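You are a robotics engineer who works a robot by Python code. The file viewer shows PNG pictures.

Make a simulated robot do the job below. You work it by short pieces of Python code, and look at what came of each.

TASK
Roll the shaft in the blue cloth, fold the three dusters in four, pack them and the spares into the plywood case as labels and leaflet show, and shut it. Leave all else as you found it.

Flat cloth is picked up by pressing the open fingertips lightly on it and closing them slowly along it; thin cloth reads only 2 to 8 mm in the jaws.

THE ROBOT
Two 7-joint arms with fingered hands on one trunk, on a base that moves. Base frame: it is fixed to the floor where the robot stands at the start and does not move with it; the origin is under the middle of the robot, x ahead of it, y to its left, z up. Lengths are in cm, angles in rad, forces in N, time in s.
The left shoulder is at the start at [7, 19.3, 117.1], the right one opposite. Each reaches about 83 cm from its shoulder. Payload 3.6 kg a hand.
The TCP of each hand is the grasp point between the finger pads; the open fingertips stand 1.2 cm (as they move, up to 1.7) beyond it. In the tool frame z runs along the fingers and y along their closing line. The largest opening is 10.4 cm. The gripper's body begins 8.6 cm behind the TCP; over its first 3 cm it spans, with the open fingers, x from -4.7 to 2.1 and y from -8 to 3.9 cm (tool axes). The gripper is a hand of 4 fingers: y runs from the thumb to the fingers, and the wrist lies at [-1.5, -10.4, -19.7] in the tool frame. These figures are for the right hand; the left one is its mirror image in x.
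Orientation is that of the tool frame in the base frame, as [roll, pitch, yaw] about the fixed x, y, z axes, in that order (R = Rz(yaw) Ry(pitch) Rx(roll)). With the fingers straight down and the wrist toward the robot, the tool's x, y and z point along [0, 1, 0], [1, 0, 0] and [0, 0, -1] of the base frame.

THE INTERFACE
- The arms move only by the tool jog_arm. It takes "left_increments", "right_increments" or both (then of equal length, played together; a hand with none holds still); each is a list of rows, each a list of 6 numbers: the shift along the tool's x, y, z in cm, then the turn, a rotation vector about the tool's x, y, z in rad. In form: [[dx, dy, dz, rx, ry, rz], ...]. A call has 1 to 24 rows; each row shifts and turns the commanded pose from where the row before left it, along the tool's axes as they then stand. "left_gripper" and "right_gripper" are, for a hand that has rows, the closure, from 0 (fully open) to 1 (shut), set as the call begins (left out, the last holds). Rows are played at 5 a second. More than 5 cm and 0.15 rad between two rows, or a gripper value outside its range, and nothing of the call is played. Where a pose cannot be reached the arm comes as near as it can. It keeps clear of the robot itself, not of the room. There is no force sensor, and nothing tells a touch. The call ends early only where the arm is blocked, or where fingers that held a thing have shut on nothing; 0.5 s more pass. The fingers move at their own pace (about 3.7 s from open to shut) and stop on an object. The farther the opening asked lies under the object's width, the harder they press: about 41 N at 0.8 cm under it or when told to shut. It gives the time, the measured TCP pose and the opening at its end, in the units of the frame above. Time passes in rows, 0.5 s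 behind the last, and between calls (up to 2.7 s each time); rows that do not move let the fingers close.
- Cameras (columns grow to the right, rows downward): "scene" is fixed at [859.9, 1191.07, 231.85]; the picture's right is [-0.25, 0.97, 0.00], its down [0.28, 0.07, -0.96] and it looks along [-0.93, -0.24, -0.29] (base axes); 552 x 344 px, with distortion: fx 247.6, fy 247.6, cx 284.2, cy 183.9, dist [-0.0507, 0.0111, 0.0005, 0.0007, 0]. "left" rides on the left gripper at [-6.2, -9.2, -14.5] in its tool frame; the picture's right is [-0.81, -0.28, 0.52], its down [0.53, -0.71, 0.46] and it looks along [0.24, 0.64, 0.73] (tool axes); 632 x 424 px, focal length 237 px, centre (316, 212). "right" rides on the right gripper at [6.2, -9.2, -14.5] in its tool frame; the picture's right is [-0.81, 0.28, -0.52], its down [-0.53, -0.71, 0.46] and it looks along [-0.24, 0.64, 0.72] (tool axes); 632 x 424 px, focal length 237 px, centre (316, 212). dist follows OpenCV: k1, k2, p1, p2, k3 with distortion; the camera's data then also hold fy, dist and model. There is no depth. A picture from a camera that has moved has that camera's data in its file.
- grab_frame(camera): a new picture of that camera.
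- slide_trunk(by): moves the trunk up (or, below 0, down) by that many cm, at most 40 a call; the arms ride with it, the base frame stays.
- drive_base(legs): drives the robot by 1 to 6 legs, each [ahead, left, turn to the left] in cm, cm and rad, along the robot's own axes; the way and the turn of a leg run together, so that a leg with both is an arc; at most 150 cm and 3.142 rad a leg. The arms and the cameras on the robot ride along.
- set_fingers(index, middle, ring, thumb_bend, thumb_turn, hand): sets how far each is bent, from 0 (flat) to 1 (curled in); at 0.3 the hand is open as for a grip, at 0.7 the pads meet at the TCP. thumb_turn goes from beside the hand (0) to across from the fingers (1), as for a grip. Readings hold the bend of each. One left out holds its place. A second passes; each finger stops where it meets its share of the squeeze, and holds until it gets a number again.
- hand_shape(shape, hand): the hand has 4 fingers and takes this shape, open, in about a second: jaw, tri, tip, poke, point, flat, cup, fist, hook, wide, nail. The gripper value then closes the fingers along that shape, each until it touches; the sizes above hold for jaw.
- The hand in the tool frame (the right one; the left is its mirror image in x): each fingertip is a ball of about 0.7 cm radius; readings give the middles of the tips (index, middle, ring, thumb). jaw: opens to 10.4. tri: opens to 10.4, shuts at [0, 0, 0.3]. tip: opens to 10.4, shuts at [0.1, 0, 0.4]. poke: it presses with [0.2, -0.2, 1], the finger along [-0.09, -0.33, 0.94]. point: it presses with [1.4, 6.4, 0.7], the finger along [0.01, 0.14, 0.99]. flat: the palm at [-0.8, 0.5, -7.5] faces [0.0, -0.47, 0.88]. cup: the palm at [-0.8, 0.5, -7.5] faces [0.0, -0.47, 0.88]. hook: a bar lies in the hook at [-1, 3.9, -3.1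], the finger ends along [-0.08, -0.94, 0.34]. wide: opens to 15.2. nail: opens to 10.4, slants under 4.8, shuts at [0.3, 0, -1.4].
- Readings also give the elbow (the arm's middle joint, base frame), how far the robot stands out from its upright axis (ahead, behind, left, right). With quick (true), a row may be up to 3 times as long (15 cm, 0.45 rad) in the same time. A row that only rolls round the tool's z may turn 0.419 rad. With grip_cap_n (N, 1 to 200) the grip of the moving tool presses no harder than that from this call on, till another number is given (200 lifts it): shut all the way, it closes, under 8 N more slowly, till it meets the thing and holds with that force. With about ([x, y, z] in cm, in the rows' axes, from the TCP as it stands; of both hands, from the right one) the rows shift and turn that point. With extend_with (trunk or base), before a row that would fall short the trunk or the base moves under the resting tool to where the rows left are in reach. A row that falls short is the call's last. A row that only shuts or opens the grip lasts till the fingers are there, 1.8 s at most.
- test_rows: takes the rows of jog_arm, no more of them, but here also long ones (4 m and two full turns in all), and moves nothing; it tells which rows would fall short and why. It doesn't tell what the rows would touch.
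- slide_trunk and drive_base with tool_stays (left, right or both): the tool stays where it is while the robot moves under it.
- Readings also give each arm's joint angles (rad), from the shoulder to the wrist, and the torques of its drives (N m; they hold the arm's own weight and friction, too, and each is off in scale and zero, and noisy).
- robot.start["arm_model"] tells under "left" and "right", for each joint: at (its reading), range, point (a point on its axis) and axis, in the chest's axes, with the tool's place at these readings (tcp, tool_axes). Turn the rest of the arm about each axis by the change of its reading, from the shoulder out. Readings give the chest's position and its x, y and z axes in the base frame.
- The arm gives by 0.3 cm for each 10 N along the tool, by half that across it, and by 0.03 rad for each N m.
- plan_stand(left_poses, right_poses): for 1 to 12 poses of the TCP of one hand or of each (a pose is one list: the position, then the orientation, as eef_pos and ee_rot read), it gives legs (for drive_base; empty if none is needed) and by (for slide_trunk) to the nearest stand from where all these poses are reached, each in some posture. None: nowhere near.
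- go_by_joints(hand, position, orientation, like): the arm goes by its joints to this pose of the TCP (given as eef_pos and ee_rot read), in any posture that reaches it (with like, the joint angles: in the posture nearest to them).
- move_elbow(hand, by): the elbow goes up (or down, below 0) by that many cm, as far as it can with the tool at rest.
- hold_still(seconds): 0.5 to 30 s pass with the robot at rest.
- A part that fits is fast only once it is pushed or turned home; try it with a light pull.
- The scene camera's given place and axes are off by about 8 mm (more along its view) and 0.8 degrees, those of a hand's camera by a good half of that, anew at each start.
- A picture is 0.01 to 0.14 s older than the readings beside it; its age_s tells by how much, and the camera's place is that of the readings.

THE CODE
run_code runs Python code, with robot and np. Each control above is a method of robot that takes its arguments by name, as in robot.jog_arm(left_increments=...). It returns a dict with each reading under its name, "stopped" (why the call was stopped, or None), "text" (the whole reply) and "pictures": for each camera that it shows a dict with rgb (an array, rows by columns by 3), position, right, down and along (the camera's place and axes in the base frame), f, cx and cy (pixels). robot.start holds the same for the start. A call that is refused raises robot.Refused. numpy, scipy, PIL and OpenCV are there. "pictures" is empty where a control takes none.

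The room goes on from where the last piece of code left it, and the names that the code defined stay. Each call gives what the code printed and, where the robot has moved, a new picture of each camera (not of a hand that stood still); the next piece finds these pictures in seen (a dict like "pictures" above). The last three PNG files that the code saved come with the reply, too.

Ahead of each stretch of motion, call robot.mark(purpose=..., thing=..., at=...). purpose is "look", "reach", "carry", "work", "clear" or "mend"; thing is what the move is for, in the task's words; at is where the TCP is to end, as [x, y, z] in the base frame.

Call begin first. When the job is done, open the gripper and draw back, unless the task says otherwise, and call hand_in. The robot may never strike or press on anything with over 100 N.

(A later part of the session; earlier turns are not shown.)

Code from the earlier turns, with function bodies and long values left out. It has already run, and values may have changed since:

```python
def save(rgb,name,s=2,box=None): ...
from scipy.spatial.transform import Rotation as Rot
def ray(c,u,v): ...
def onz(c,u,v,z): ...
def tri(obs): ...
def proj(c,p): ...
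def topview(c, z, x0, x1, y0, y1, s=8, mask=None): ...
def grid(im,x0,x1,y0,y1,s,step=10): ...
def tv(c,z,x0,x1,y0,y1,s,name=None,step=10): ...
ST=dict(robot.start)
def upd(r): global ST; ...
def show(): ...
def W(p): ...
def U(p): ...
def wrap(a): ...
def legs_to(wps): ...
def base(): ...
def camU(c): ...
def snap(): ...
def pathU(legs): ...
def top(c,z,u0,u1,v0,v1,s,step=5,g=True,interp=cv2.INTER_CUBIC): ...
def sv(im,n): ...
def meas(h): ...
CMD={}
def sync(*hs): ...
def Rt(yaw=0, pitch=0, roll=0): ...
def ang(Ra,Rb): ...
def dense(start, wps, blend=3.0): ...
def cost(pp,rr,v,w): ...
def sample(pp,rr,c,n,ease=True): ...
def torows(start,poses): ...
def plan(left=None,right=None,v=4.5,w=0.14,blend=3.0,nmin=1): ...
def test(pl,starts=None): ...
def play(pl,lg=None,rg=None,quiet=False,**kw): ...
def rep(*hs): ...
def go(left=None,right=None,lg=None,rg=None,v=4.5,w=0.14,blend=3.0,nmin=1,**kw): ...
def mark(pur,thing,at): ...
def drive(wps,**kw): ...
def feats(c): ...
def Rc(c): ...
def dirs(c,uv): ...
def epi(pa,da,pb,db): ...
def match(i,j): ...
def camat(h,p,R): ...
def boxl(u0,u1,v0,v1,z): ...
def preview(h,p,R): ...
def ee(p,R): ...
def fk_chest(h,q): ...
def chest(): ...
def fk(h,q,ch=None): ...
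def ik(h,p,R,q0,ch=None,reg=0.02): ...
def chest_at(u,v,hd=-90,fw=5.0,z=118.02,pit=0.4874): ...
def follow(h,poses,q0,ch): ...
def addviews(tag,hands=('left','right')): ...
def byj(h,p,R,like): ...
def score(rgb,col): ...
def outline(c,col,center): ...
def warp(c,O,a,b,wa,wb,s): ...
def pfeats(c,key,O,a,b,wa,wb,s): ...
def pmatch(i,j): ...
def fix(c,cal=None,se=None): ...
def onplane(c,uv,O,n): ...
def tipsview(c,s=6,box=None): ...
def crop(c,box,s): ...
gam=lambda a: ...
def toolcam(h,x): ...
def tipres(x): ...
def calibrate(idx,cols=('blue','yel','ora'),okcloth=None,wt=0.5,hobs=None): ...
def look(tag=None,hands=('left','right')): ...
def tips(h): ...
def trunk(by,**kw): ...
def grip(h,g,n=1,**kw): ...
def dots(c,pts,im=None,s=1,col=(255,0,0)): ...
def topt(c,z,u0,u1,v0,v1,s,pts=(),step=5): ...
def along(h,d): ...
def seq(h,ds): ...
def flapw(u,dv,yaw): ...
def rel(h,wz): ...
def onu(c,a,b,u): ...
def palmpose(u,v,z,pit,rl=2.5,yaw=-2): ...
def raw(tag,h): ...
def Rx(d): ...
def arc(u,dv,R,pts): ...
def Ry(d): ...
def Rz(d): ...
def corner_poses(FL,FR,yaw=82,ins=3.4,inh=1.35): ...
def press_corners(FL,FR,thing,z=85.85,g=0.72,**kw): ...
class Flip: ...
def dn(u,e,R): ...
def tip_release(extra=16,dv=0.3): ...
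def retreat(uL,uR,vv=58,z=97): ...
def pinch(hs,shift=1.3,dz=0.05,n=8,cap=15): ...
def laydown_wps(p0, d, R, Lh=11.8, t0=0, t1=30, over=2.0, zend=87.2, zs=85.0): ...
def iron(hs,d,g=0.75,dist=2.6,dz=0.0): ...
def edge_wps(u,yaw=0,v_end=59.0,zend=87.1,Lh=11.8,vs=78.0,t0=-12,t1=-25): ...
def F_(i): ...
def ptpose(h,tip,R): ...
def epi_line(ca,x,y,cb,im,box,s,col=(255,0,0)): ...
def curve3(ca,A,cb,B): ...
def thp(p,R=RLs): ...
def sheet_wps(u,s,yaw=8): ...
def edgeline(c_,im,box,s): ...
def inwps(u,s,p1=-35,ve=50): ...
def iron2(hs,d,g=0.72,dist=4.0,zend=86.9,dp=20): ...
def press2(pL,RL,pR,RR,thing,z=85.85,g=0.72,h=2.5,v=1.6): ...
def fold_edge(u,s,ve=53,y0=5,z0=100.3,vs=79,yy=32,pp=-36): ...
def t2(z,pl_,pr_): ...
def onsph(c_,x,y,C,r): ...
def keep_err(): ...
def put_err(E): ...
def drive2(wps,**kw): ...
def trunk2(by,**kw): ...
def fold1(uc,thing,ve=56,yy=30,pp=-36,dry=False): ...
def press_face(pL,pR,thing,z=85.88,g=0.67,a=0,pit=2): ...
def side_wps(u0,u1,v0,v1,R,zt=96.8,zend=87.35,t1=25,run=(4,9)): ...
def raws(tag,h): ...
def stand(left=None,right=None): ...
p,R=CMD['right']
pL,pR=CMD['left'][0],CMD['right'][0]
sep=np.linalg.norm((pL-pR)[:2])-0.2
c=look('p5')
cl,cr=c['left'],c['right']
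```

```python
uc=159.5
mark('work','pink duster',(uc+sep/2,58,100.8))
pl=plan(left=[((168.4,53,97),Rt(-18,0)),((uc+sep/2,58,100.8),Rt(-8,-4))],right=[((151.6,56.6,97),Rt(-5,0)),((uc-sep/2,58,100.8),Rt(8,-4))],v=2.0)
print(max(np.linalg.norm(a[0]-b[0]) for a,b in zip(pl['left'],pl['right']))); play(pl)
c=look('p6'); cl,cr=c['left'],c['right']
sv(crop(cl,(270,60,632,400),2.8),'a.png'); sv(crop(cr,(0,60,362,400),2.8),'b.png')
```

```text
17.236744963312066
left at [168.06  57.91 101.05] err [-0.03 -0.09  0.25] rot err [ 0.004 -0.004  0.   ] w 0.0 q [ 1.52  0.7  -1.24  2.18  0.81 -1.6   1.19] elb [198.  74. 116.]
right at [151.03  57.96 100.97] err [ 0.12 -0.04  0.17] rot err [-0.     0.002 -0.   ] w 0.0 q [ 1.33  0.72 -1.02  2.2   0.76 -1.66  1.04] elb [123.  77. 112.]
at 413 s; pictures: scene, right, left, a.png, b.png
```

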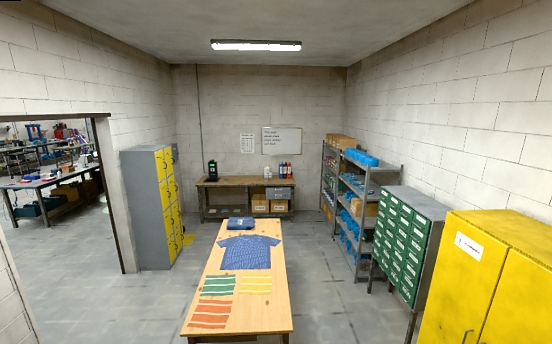

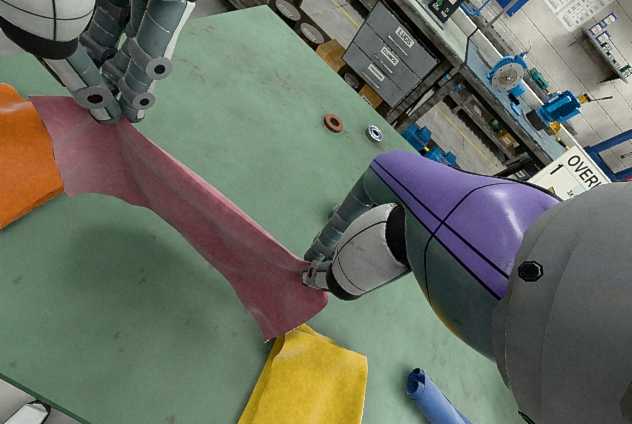

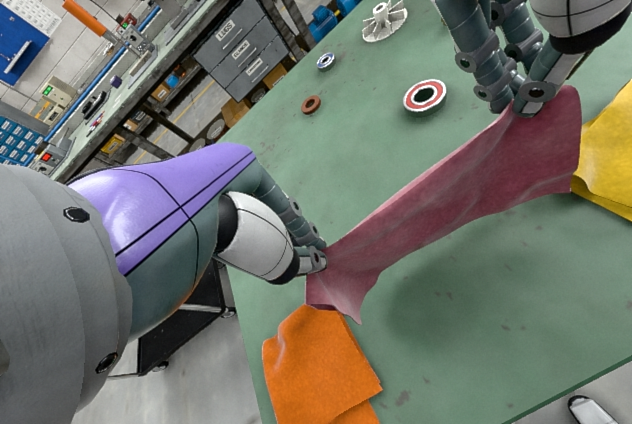

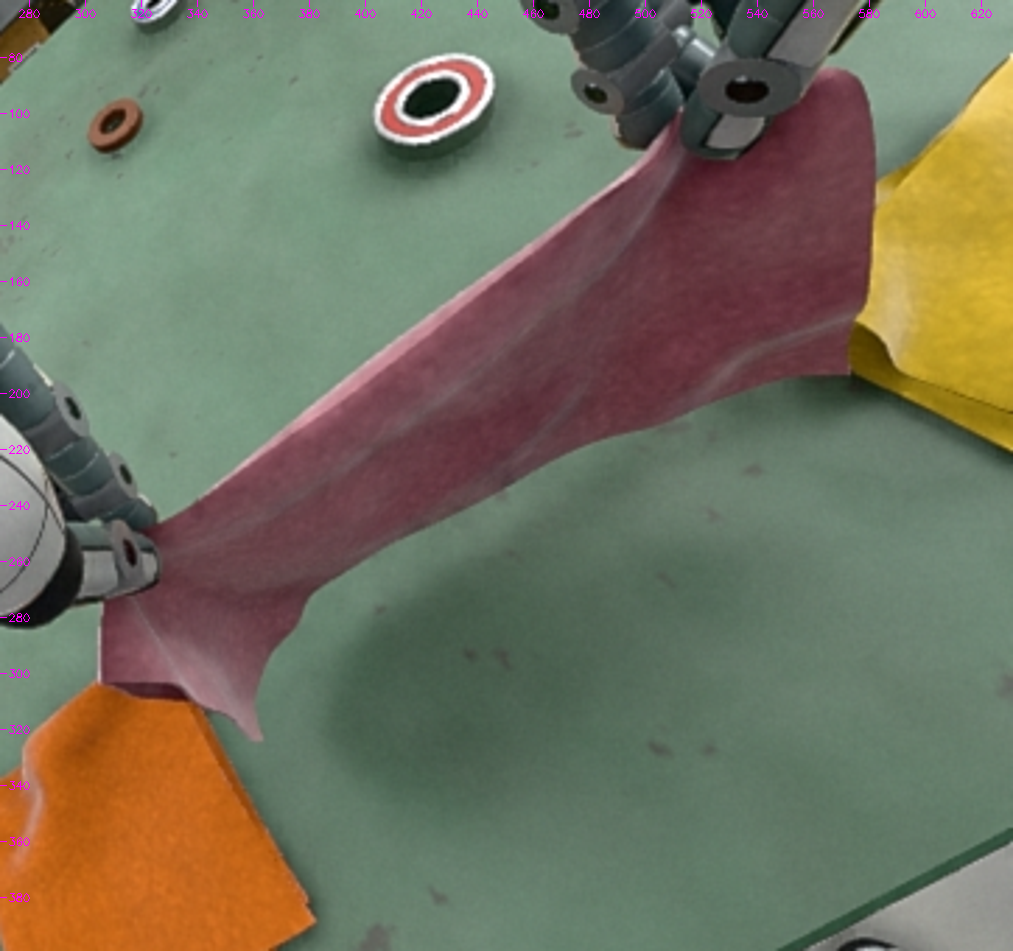

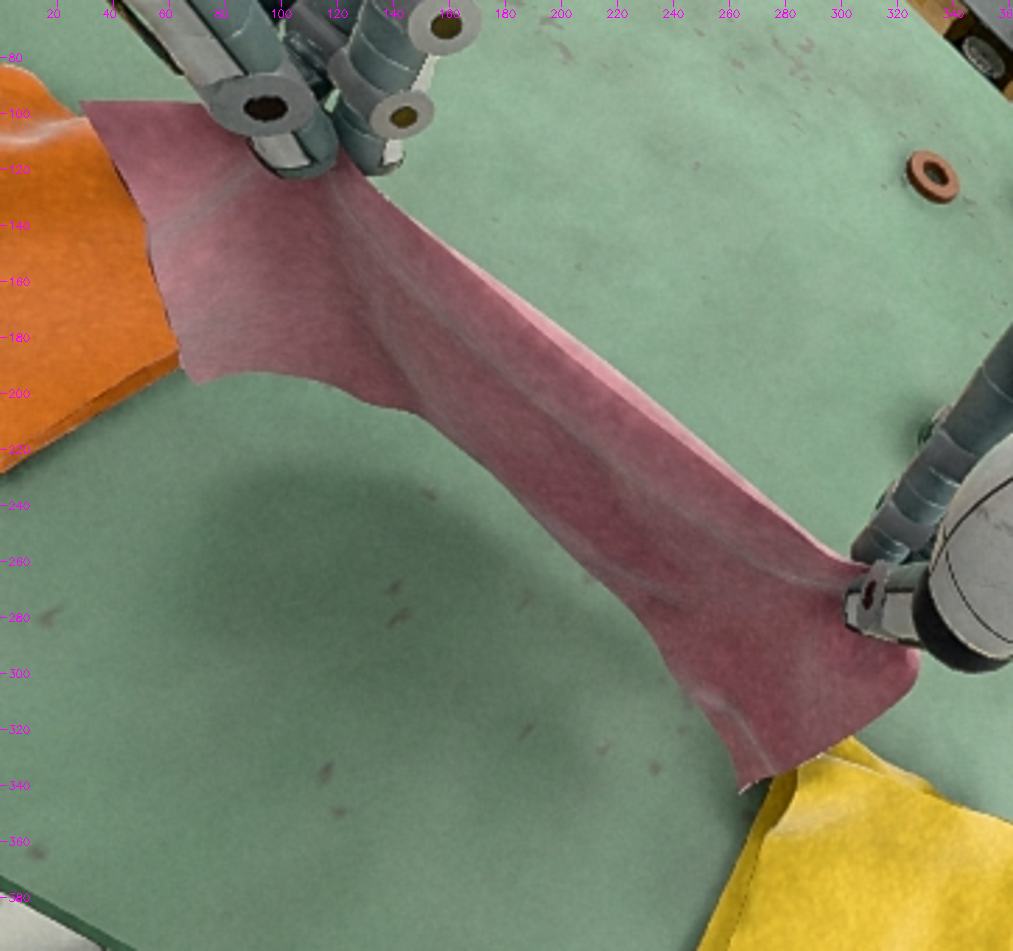

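```python
print(tri([(cl,363,323),(cr,69,196)]),tri([(cl,573,193),(cr,264,342)]),tri([(cl,380,273),(cr,146,207)]))
print(base(),ST['trunk travel left (down, up)'])
for yy,pp,vs in ((28,-38,79),(24,-42,79),(30,-40,78.5)):
    wl,wr=fold_edge(uc+sep/2,1,ve=56,yy=yy,pp=pp,vs=vs,z0=100.6),fold_edge(uc-sep/2,-1,ve=56,yy=yy,pp=pp,vs=vs,z0=100.6)
    print(yy,pp,test(plan(left=wl,right=wr,v=2.6,blend=2.5))[:330])
```

```text
(array([170.64,  61.6 ,  89.28]), [0.06, 0.06]) (array([147.97,  62.67,  89.28]), [0.13, 0.13]) (array([166.13,  58.17,  88.39]), [0.03, 0.03])
[160.8 103.1 -90.2] [-47.4, 6.2]
28 -38 every row is in reach
left fingertips at the last pose, as now bent (base frame): [[140.2, 107.3, 86.6], [141.8, 108.3, 87.1], [143.4, 108.4, 87.2], [140.4, 108.4, 87.3]]
right fingertips at the last pose, as now bent (base frame): [[124.7, 102.2, 86.7], [123.5, 101.9, 86.8], [122.0, 101.1, 87.1], [123.9, 103.1, 87.5]]
24 -42 every row is in reach
left fingertips at the last pose, as now bent (base frame): [[140.2, 107.3, 86.6], [141.8, 108.3, 87.1], [143.4, 108.4, 87.2], [140.4, 108.4, 87.3]]
right fingertips at the last pose, as now bent (base frame): [[124.7, 102.2, 86.8], [123.6, 101.9, 86.9], [122.1, 101.1, 87.1], [123.9, 103.0, 87.5]]
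30 -40 every row is in reach
left fingertips at the last pose, as now bent (base frame): [[140.2, 107.4, 86.6], [141.7, 108.3, 87.1], [143.4, 108.4, 87.2], [140.4, 108.4, 87.4]]
right fingertips at the last pose, as now bent (base frame): [[124.7, 102.2, 86.8], [123.5, 101.9, 86.9], [122.0, 101.1, 87.2], [123.9, 103.1, 87.5]]
at 414 s; pictures: scene
```

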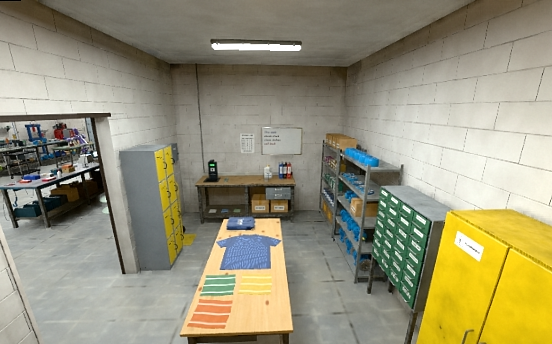

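```python
def camdist(pl): return min(np.linalg.norm((a[0]+a[1]@[-6.2,-9.2,-14.5])-(b[0]+b[1]@[6.2,-9.2,-14.5])) for a,b in zip(pl['left'],pl['right']))
def fold_edge(u,s,ve=53,y0=5,z0=100.3,vs=79,yy=32,pp=-36,ro=0):
    Y=lambda y,p,r:Rt(-s*y,p,-s*r)
    return [((u,vs-3,z0),Y(yy,pp+3,ro)),((u,vs,z0-2),Y(yy,pp,ro)),((u,vs,93),Y(yy-6,pp,ro)),((u,72,91.8),Y(15,-30,ro*.8)),((u,ve+3,88.2),Y(y0,-28,ro*.6)),((u,ve,87.1),Y(y0,-28,ro*.6))]
print('now',camdist({h:[CMD[h]] for h in CMD}))
wl,wr=fold_edge(uc+sep/2,1,ve=56,yy=26,pp=-38,z0=100.6,ro=8),fold_edge(uc-sep/2,-1,ve=56,yy=26,pp=-38,z0=100.6,ro=8)
pl=plan(left=wl,right=wr,v=2.6,blend=2.5); t=test(pl); print(camdist(pl),t[:200])
if t.startswith('every'):
    mark('work','pink duster',wl[-1][0]); play(pl); print(ST['left_fingertips'],ST['right_fingertips'])
    c=look('p7')
    sv(np.hstack([top(c['left'],85.2,140,180,42,76,17),top(c['right'],85.2,140,180,42,76,17)]),'c.png')
```

```text
now 7.178667127866731
7.427960777758756 every row is in reach
left fingertips at the last pose, as now bent (base frame): [[140.2, 107.3, 86.6], [141.7, 108.3, 87.0], [143.3, 108.5, 87.0], [140.4, 108.4, 87.4]]
right fingertips at the last 
left at [168.1   56.    87.26] err [0.01 0.   0.16] rot err [ 0.008 -0.002 -0.002] w 0.0 q [ 1.38  0.55 -1.31  1.6   1.04 -1.41  0.96] elb [194.  73. 111.]
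right at [150.96  56.05  87.22] err [0.06 0.05 0.12] rot err [ 0.001  0.002 -0.004] w 0.0 q [ 1.29  0.59 -1.18  1.62  0.99 -1.45  0.88] elb [127.  75. 110.]
[[-0.59, 0.48, 0.45], [1.07, -0.11, 0.27], [2.68, -0.02, 0.08], [-0.27, -0.73, 0.29]] [[0.24, 0.26, 0.44], [-0.93, -0.02, 0.54], [-2.72, -0.04, 0.09], [-0.06, -1.12, 0.25]]
at 418 s; pictures: scene, right, left, c.png
```

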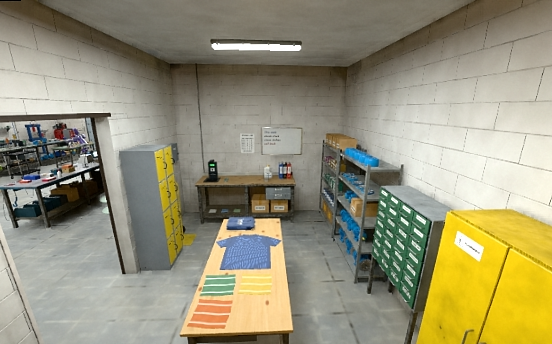

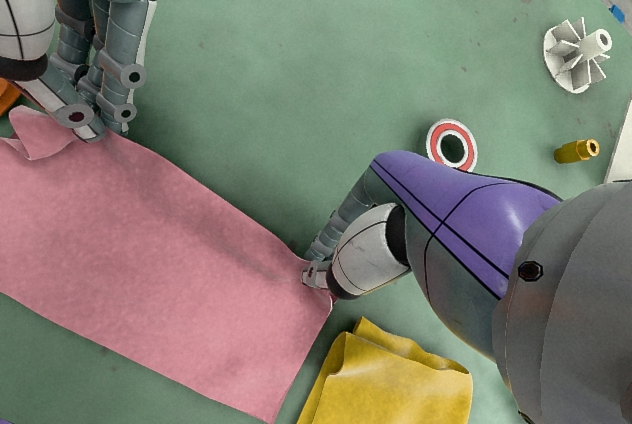

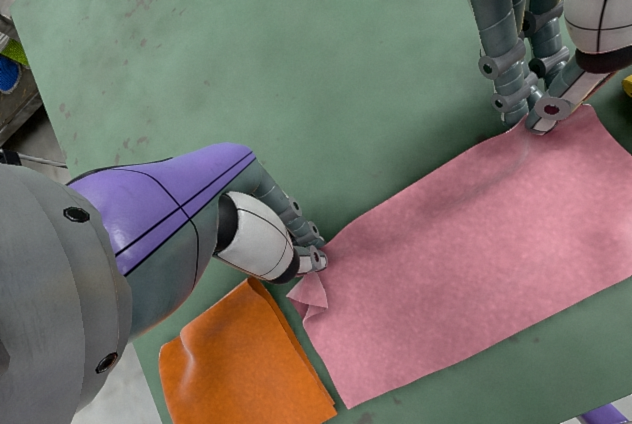

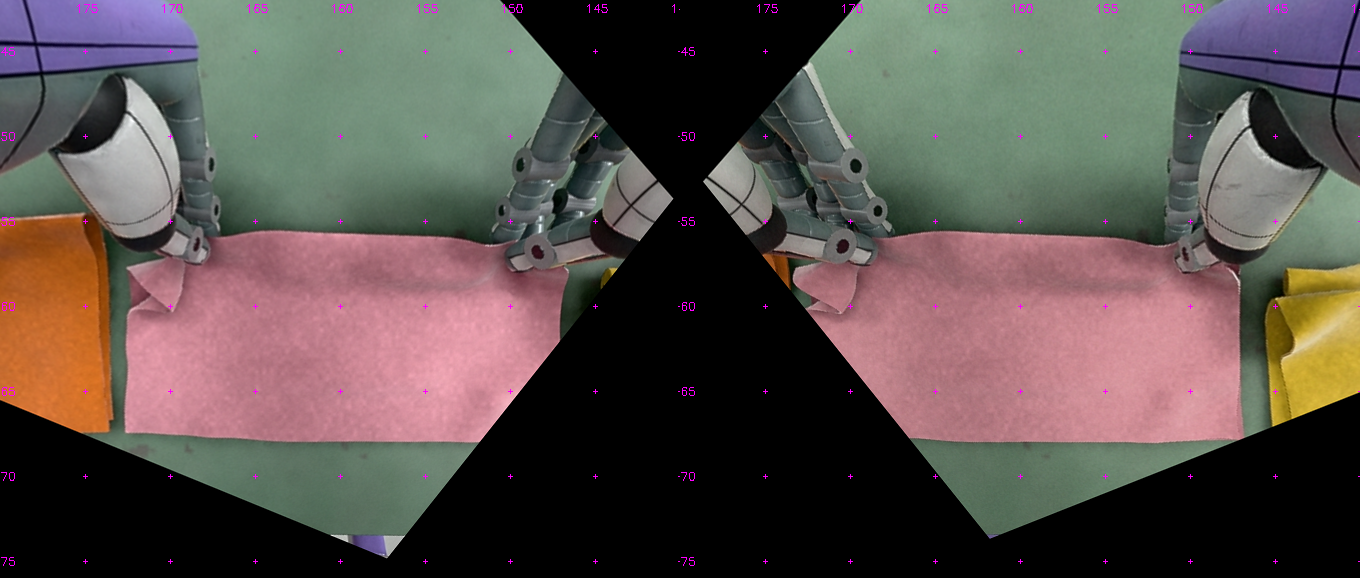

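```python
mark('clear','pink duster',(168.1,52.5,87))
if iron2(['left','right'],(0,-1),g=0.67,dist=3.5,zend=86.9,dp=10) is not None:
    mark('reach','pink duster',(169,57,95.5))
    pl=plan(left=[(CMD['left'][0]+[0,-0.5,4],None),((169,57,95.5),Rt(-72,0))],right=[(CMD['right'][0]+[0,-0.5,4],None),((150.5,63,95.5),Rt(72,0))],v=3.5)
    t=test(pl); print(t[:100])
    if t.startswith('every'):
        play(pl); c=look('p8')
        sv(np.hstack([top(c['left'],85.3,141,179,48,75,18),top(c['right'],85.3,141,179,48,75,18)]),'c.png')
        sv(np.hstack([crop(c['left'],(320,220,520,350),3.5),crop(c['right'],(180,250,380,380),3.5)]),'a.png')
```

```text
every row is in reach
left fingertips at the last pose, as now bent (base frame): [[138.9, 107.9, 95
left at [168.98  56.95  95.69] err [-0.02 -0.05  0.19] rot err [-0.     0.002  0.   ] w 3.55 q [ 1.43  0.85 -1.24  1.87  1.46 -1.   -0.35] elb [202.  77. 115.]
right at [150.64  63.04  95.64] err [0.14 0.04 0.14] rot err [-0.001  0.006 -0.001] w 3.45 q [ 1.27  0.98 -1.12  2.11  1.37 -1.03 -0.26] elb [117.  82. 114.]
at 424 s; pictures: scene, right, left, c.png, a.png
```

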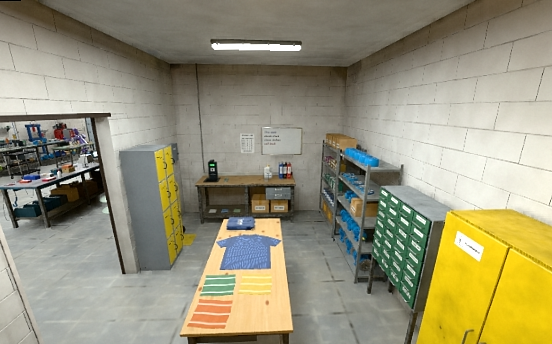

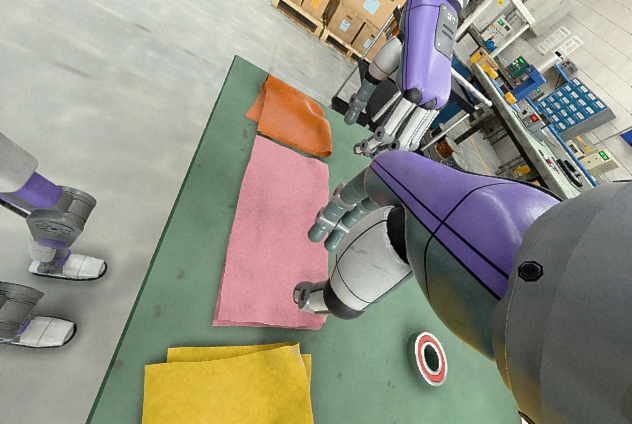

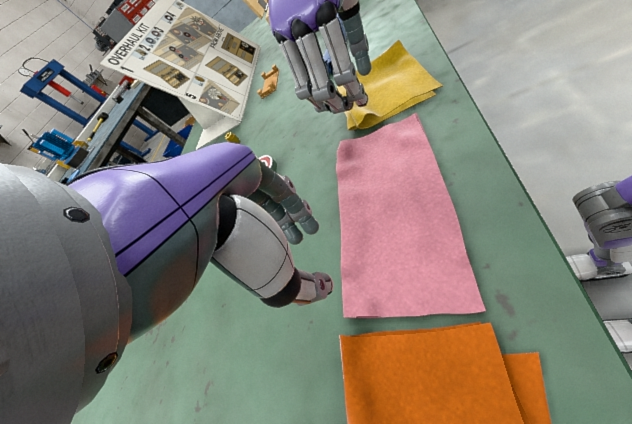

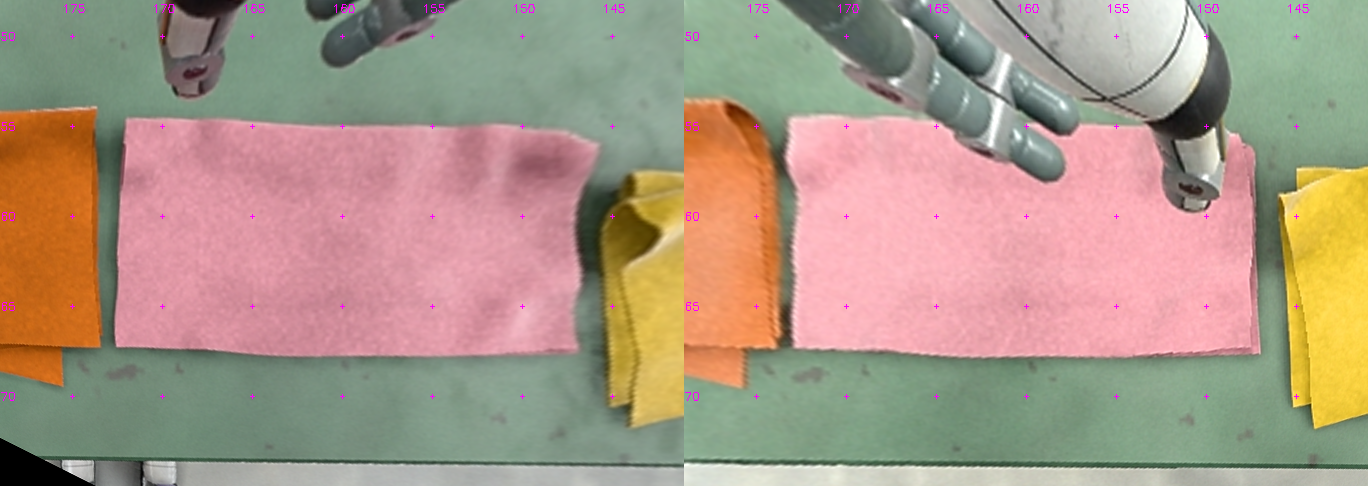

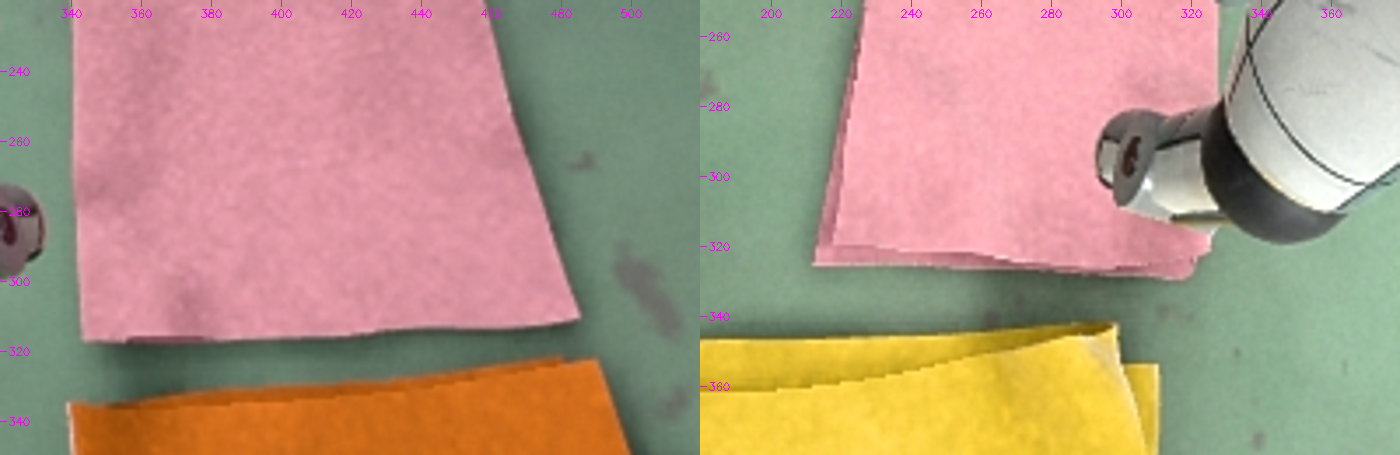

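```python
if press_face((159.75,57.2),(159.8,65.45),'pink duster',z=85.75,a=0,pit=0.3):
    mark('work','pink duster',(159.75,57.2,86))
    pinch(['left','right'],shift=0,dz=0.06,n=8)
    c=look('p9'); cl,cr=c['left'],c['right']; T_=np.vstack([tips('left'),tips('right')])
    sv(np.hstack([topt(cl,85.2,141,179,48,75,18,T_),topt(cr,85.2,141,179,48,75,18,T_)]),'c.png')
    sv(crop(cr,(255,220,345,310),8),'a.png')
```

```text
left at [159.68  57.22  86.23] err [-0.07  0.02  0.48] rot err [0.004 0.    0.003] w 3.57 q [ 1.34  0.5  -1.34  1.52  1.5  -0.96 -0.74] elb [193.  74. 110.]
right at [159.99  65.41  86.27] err [ 0.19 -0.04  0.52] rot err [ 0.     0.007 -0.003] w 3.57 q [ 1.19  0.66 -1.3   1.88  1.29 -0.98 -0.52] elb [124.  78. 108.]
[[157.31, 57.87, 85.9], [157.22, 56.14, 85.84], [157.22, 54.51, 86.15], [162.16, 57.23, 85.86], [162.27, 65.99, 85.89], [162.36, 64.31, 85.87], [162.54, 62.75, 86.23], [157.35, 65.4, 85.99]]
left at [159.66  57.29  86.26] err [-0.09  0.09  0.57] rot err [ 0.004 -0.002  0.003] w 0.0 q [ 1.34  0.5  -1.34  1.52  1.5  -0.96 -0.73] elb [193.  74. 110.]
right at [159.98  65.28  86.34] err [ 0.18 -0.17  0.65] rot err [-0.003  0.006 -0.005] w 0.0 q [ 1.2   0.66 -1.29  1.88  1.29 -0.97 -0.52] elb [124.  78. 108.]
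left [[-0.18, 0.3, 0.38], [1.05, 0.29, 0.32], [2.62, 0.02, -0.02], [0.16, -1.19, 0.31]]
right [[0.78, 0.55, 0.33], [-0.99, 0.32, 0.37], [-2.79, 0.02, 0.12], [0.06, -1.01, 0.4]]
at 430 s; pictures: scene, right, left, c.png, a.png
```

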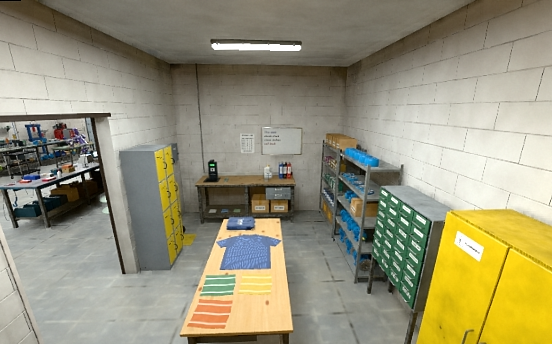

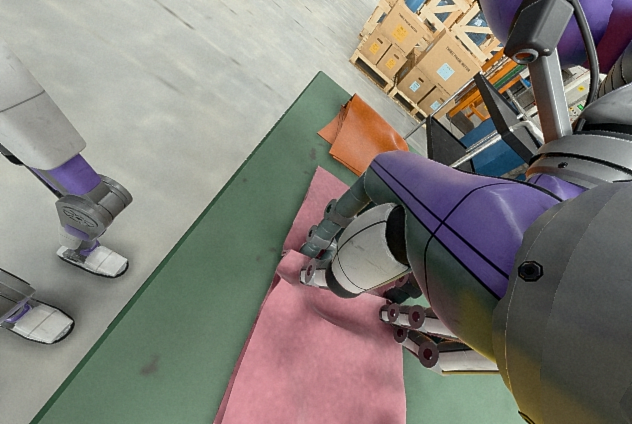

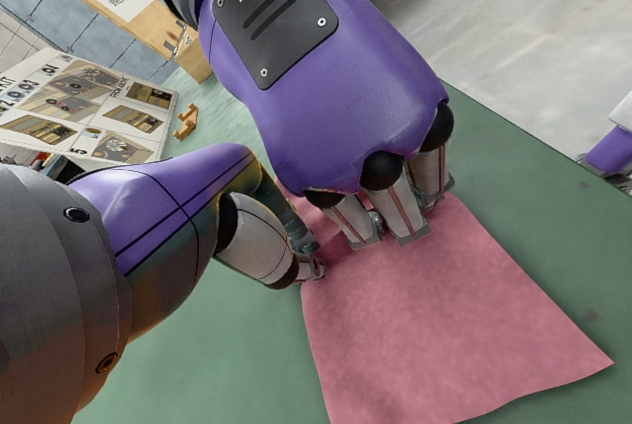

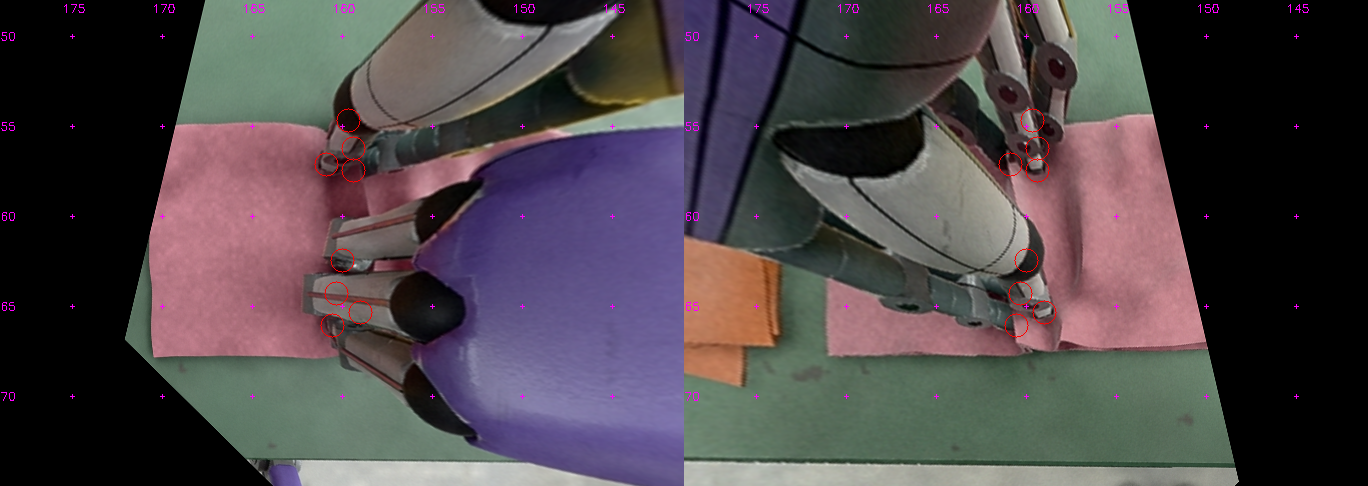

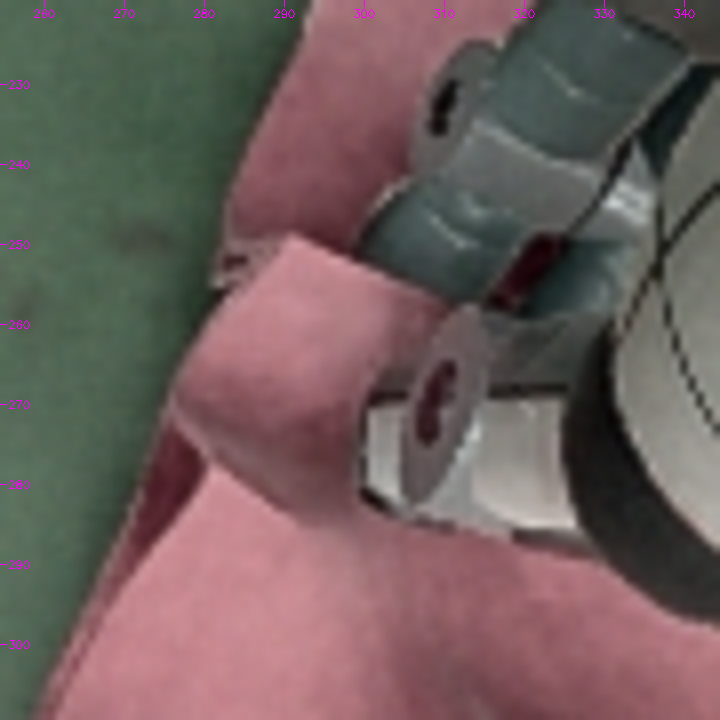

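```python
pL,pR=CMD['left'][0],CMD['right'][0]; sep=np.linalg.norm((pL-pR)[:2]); print(sep)
mark('work','pink duster',(170.5,57.2,99.3))
pl=plan(left=[(pL+[0,0,5],None),((163.5,57.2,97),None),((170.5,57.2,99.3),Rt(-90,0))],right=[(pR+[0,0,5],None),((163.5,57.2+sep,97),None),((170.5,57.2+sep,99.3),Rt(90,0))],v=2.0); t=test(pl); print(t[:100])
if t.startswith('every'):
    play(pl); print(ST['left_fingertips'],ST['right_fingertips'])
    c=look('p10'); cl,cr=c['left'],c['right']
    sv(np.hstack([crop(cl,(280,180,490,360),3.3),crop(cr,(215,215,425,395),3.3)]),'a.png')
```

```text
8.250155345588745
every row is in reach
left fingertips at the last pose, as now bent (base frame): [[142.3, 109.7, 99
left at [170.43  57.23  99.45] err [-0.07  0.03  0.15] rot err [0.007 0.004 0.003] w 0.0 q [ 1.49  0.82 -1.17  1.76  1.74 -1.21 -0.75] elb [201.  76. 116.]
right at [170.69  65.36  99.35] err [ 0.19 -0.09  0.05] rot err [ 0.004  0.004 -0.003] w 0.0 q [ 1.46  0.36 -1.25  1.9   1.31 -1.2  -0.15] elb [133.  71. 112.]
[[-0.18, 0.3, 0.38], [1.05, 0.29, 0.32], [2.62, 0.02, -0.02], [0.16, -1.19, 0.31]] [[0.78, 0.55, 0.33], [-0.99, 0.32, 0.37], [-2.88, 0.15, 0.11], [0.06, -1.01, 0.4]]
at 434 s; pictures: scene, right, left, a.png
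```

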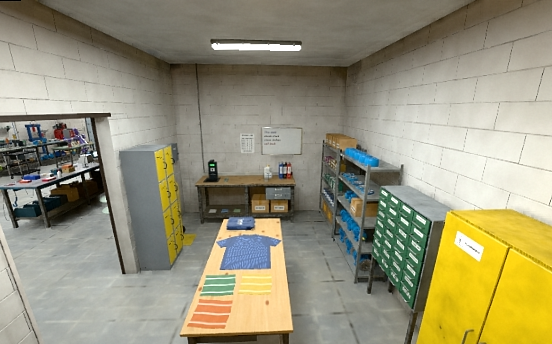

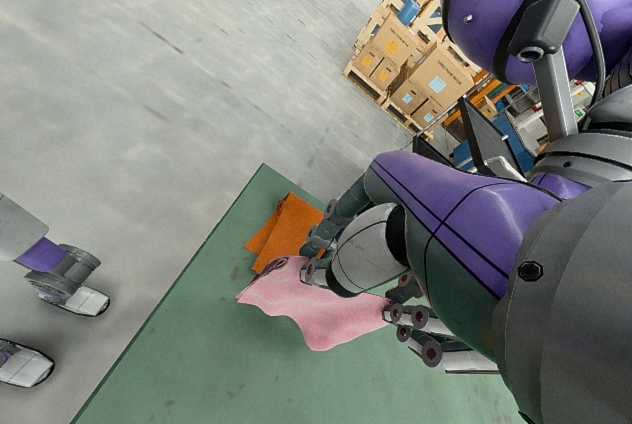

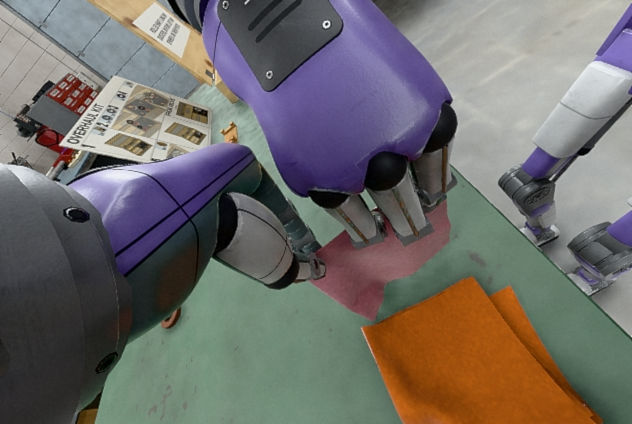

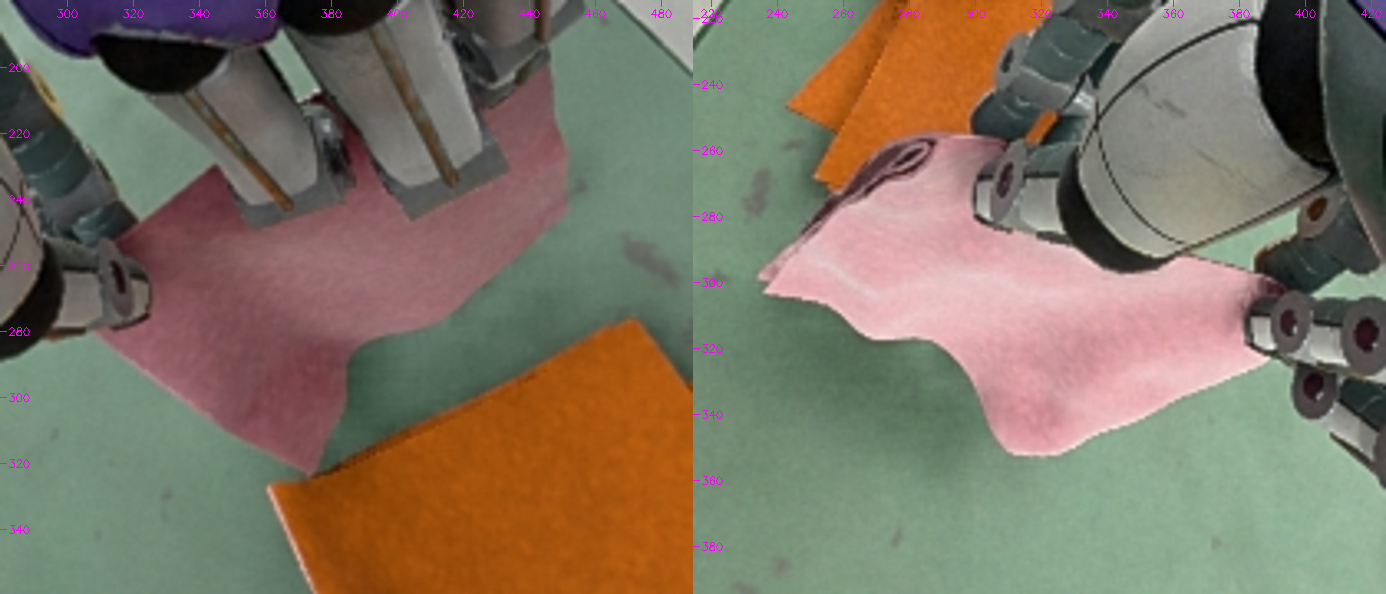

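```python
wl=side_wps(170.5,152.3,57.2,57.2,Rt(-90,0),zt=96.9,t1=27,run=(3,8.5)); wr=side_wps(170.5,152.3,57.2+sep,57.2+sep,Rt(90,0),zt=96.9,t1=27,run=(3,8.5))
pl=plan(left=wl,right=wr,v=2.3,blend=2.5); t=test(pl); print(len(pl['left']),t[:200])
if t.startswith('every'):
    mark('work','pink duster',wl[-1][0]); play(pl)
    c=look('p11'); cl,cr=c['left'],c['right']
    sv(np.hstack([top(cl,85.4,142,172,48,74,22),top(cr,85.4,142,172,48,74,22)]),'c.png')
```

```text
12 every row is in reach
left fingertips at the last pose, as now bent (base frame): [[125.3, 103.8, 87.0], [125.7, 102.7, 87.0], [126.3, 101.1, 87.5], [126.6, 104.0, 87.7]]
right fingertips at the last 
left at [152.25  57.24  87.48] err [-0.05  0.04  0.13] rot err [ 0.006 -0.005  0.003] w 0.0 q [ 1.55  0.03 -1.53  1.2   1.29 -1.31 -0.39] elb [178.  69. 114.]
right at [152.34  65.4   87.55] err [ 0.04 -0.05  0.2 ] rot err [-0.002 -0.    -0.009] w 0.0 q [ 0.8   0.91 -0.89  1.76  2.04 -0.89 -1.41] elb [118.  88. 107.]
at 438 s; pictures: scene, right, left, c.png
```

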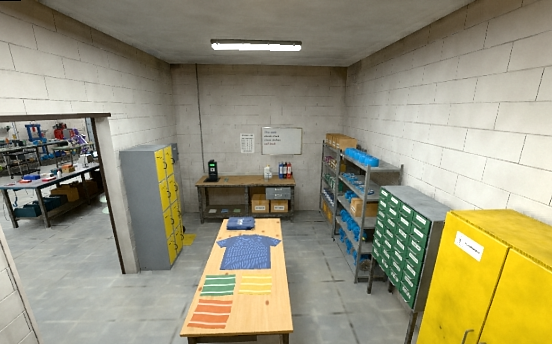

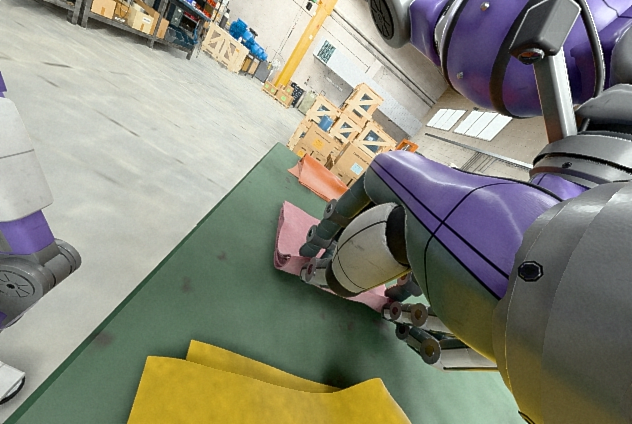

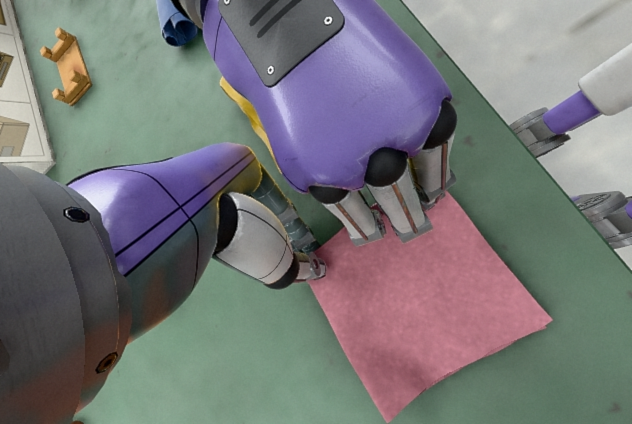

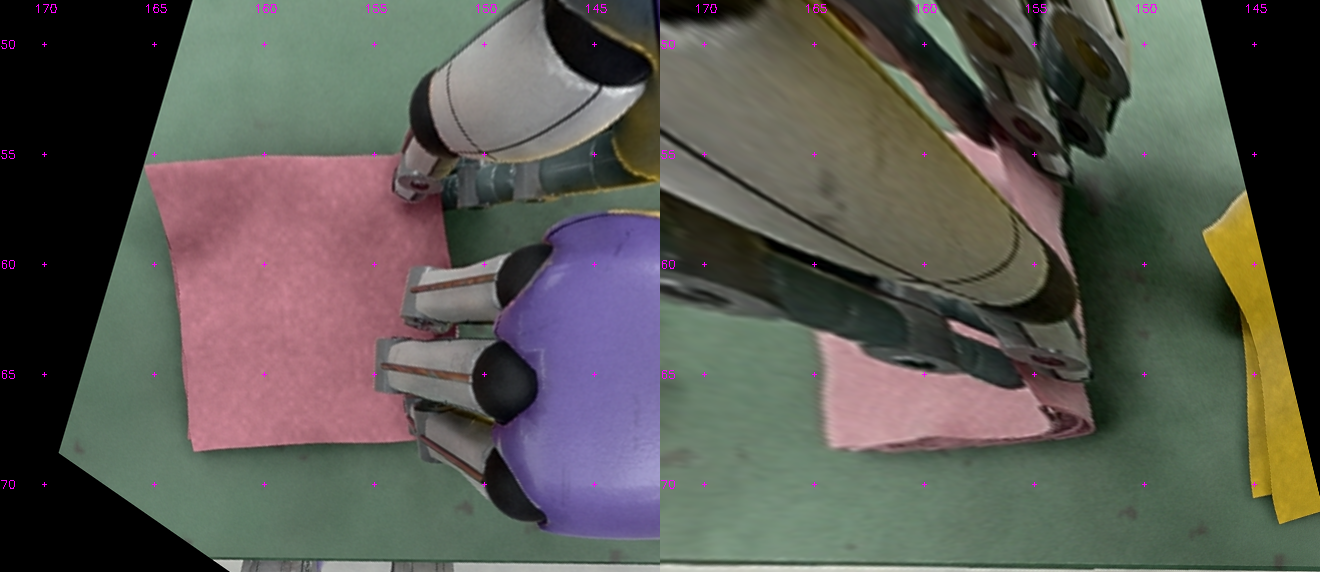

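```python
hold=robot.hold_still(seconds=0.5); upd(hold)
mark('carry','pink duster',(97,55.7,101.8))
pl=plan(left=[((160,56.5,96),Rt(-90,-10)),((170.5,55.7,101.8),Rt(-90,0))],right=[((160,56.5+sep,96),Rt(90,10)),((170.5,55.7+sep,101.8),Rt(90,0))],v=2.6,blend=5); t=test(pl); print(t[:100])
if t.startswith('every'):
    play(pl)
    b=base(); drive2([(b[0]-73.5,103.2,-90)])
    c=look('k1'); cl,cr=c['left'],c['right']
    sv(np.hstack([top(cl,92.7,60,100,34,76,15),top(cr,92.7,60,100,34,76,15)]),'c.png')
```

```text
every row is in reach
left fingertips at the last pose, as now bent (base frame): [[142.8, 108.2, 10
left at [170.42  55.62 101.98] err [-0.08 -0.08  0.18] rot err [ 0.002 -0.007  0.005] w 0.0 q [ 1.55  0.78 -1.15  1.7   1.76 -1.27 -0.75] elb [200.  75. 117.]
right at [170.63  63.8  101.9 ] err [ 0.13 -0.15  0.1 ] rot err [ 0.     0.004 -0.005] w 0.0 q [ 1.51  0.35 -1.21  1.86  1.36 -1.24 -0.18] elb [133.  70. 114.]
base [ 88.1 103.3 -90.3]
left at [ 97.72  55.91 101.95] err [-0.08 -0.08  0.18] rot err [ 0.002 -0.007  0.005] w 0.0 q [ 1.54  0.78 -1.15  1.7   1.76 -1.27 -0.75] elb [127.  76. 117.]
right at [ 97.9   64.11 101.85] err [ 0.13 -0.15  0.1 ] rot err [-0.     0.004 -0.005] w 0.0 q [ 1.51  0.35 -1.21  1.86  1.36 -1.24 -0.18] elb [ 61.  70. 114.]
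at 449 s; pictures: scene, right, left, c.png
```

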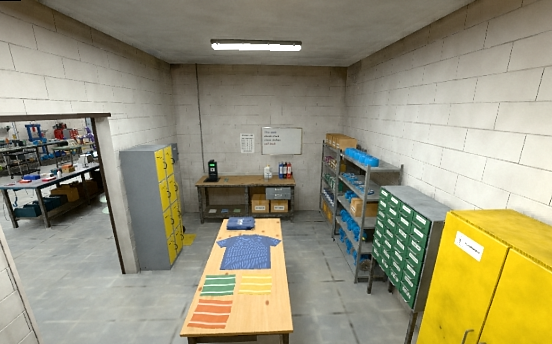

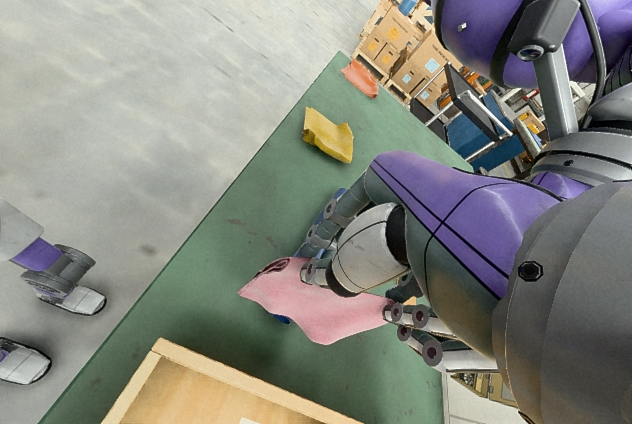

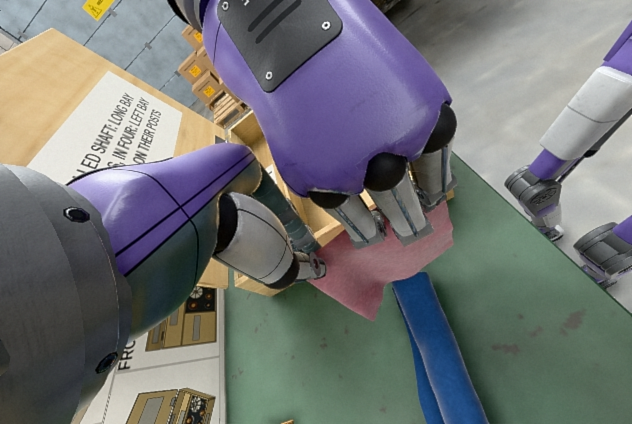

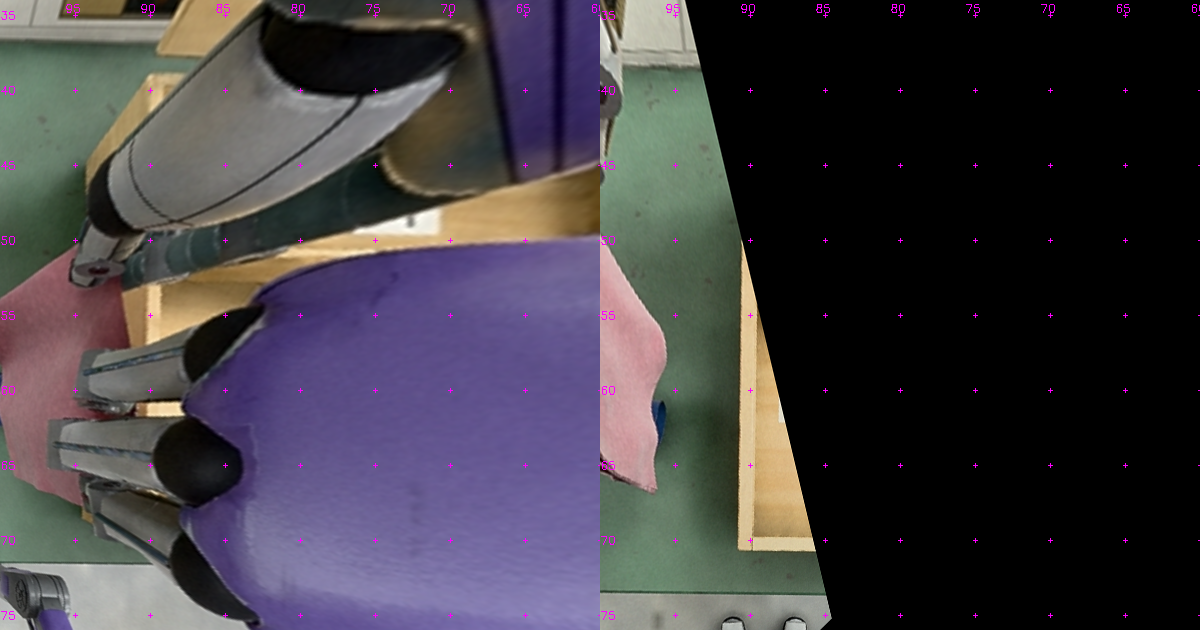

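```python
def bay_wps(v,R,zend,uend=77.3,z0=101.8):
    T=lambda t:Rot.from_rotvec(np.array([0,-1,0])*np.radians(t)).as_matrix()@R
    return [((91,v,z0-1.8),T(14)),((84,v,95.8),T(20)),((uend+1.7,v,zend+2.5),T(20)),((uend,v,zend),T(18))]
wl,wr=bay_wps(55.7,Rt(-90,0),88.3),bay_wps(55.7+sep,Rt(90,0),88.3)
pl=plan(left=wl,right=wr,v=2.2,blend=2.5); t=test(pl); print(len(pl['left']),t[:200])
if t.startswith('every'):
    mark('carry','pink duster',wl[-1][0]); play(pl)
    c=look('k2'); cl,cr=c['left'],c['right']
```

```text
13 every row is in reach
left fingertips at the last pose, as now bent (base frame): [[54.9, 77.9, 87.9], [55.3, 76.7, 87.9], [56.0, 75.2, 88.3], [56.2, 78.0, 88.3]]
right fingertips at the last pose, as
left at [77.35 55.61 88.27] err [ 0.05 -0.09 -0.03] rot err [ 0.007 -0.01   0.007] w 0.0 q [ 1.53  0.03 -1.46  1.14  1.34 -1.21 -0.49] elb [105.  69. 114.]
right at [77.42 63.84 88.53] err [ 0.12 -0.11  0.23] rot err [-0.   -0.   -0.01] w 0.0 q [ 0.92  0.94 -0.93  1.78  1.89 -0.94 -1.22] elb [ 45.  86. 109.]
at 452 s; pictures: scene, right, left
```

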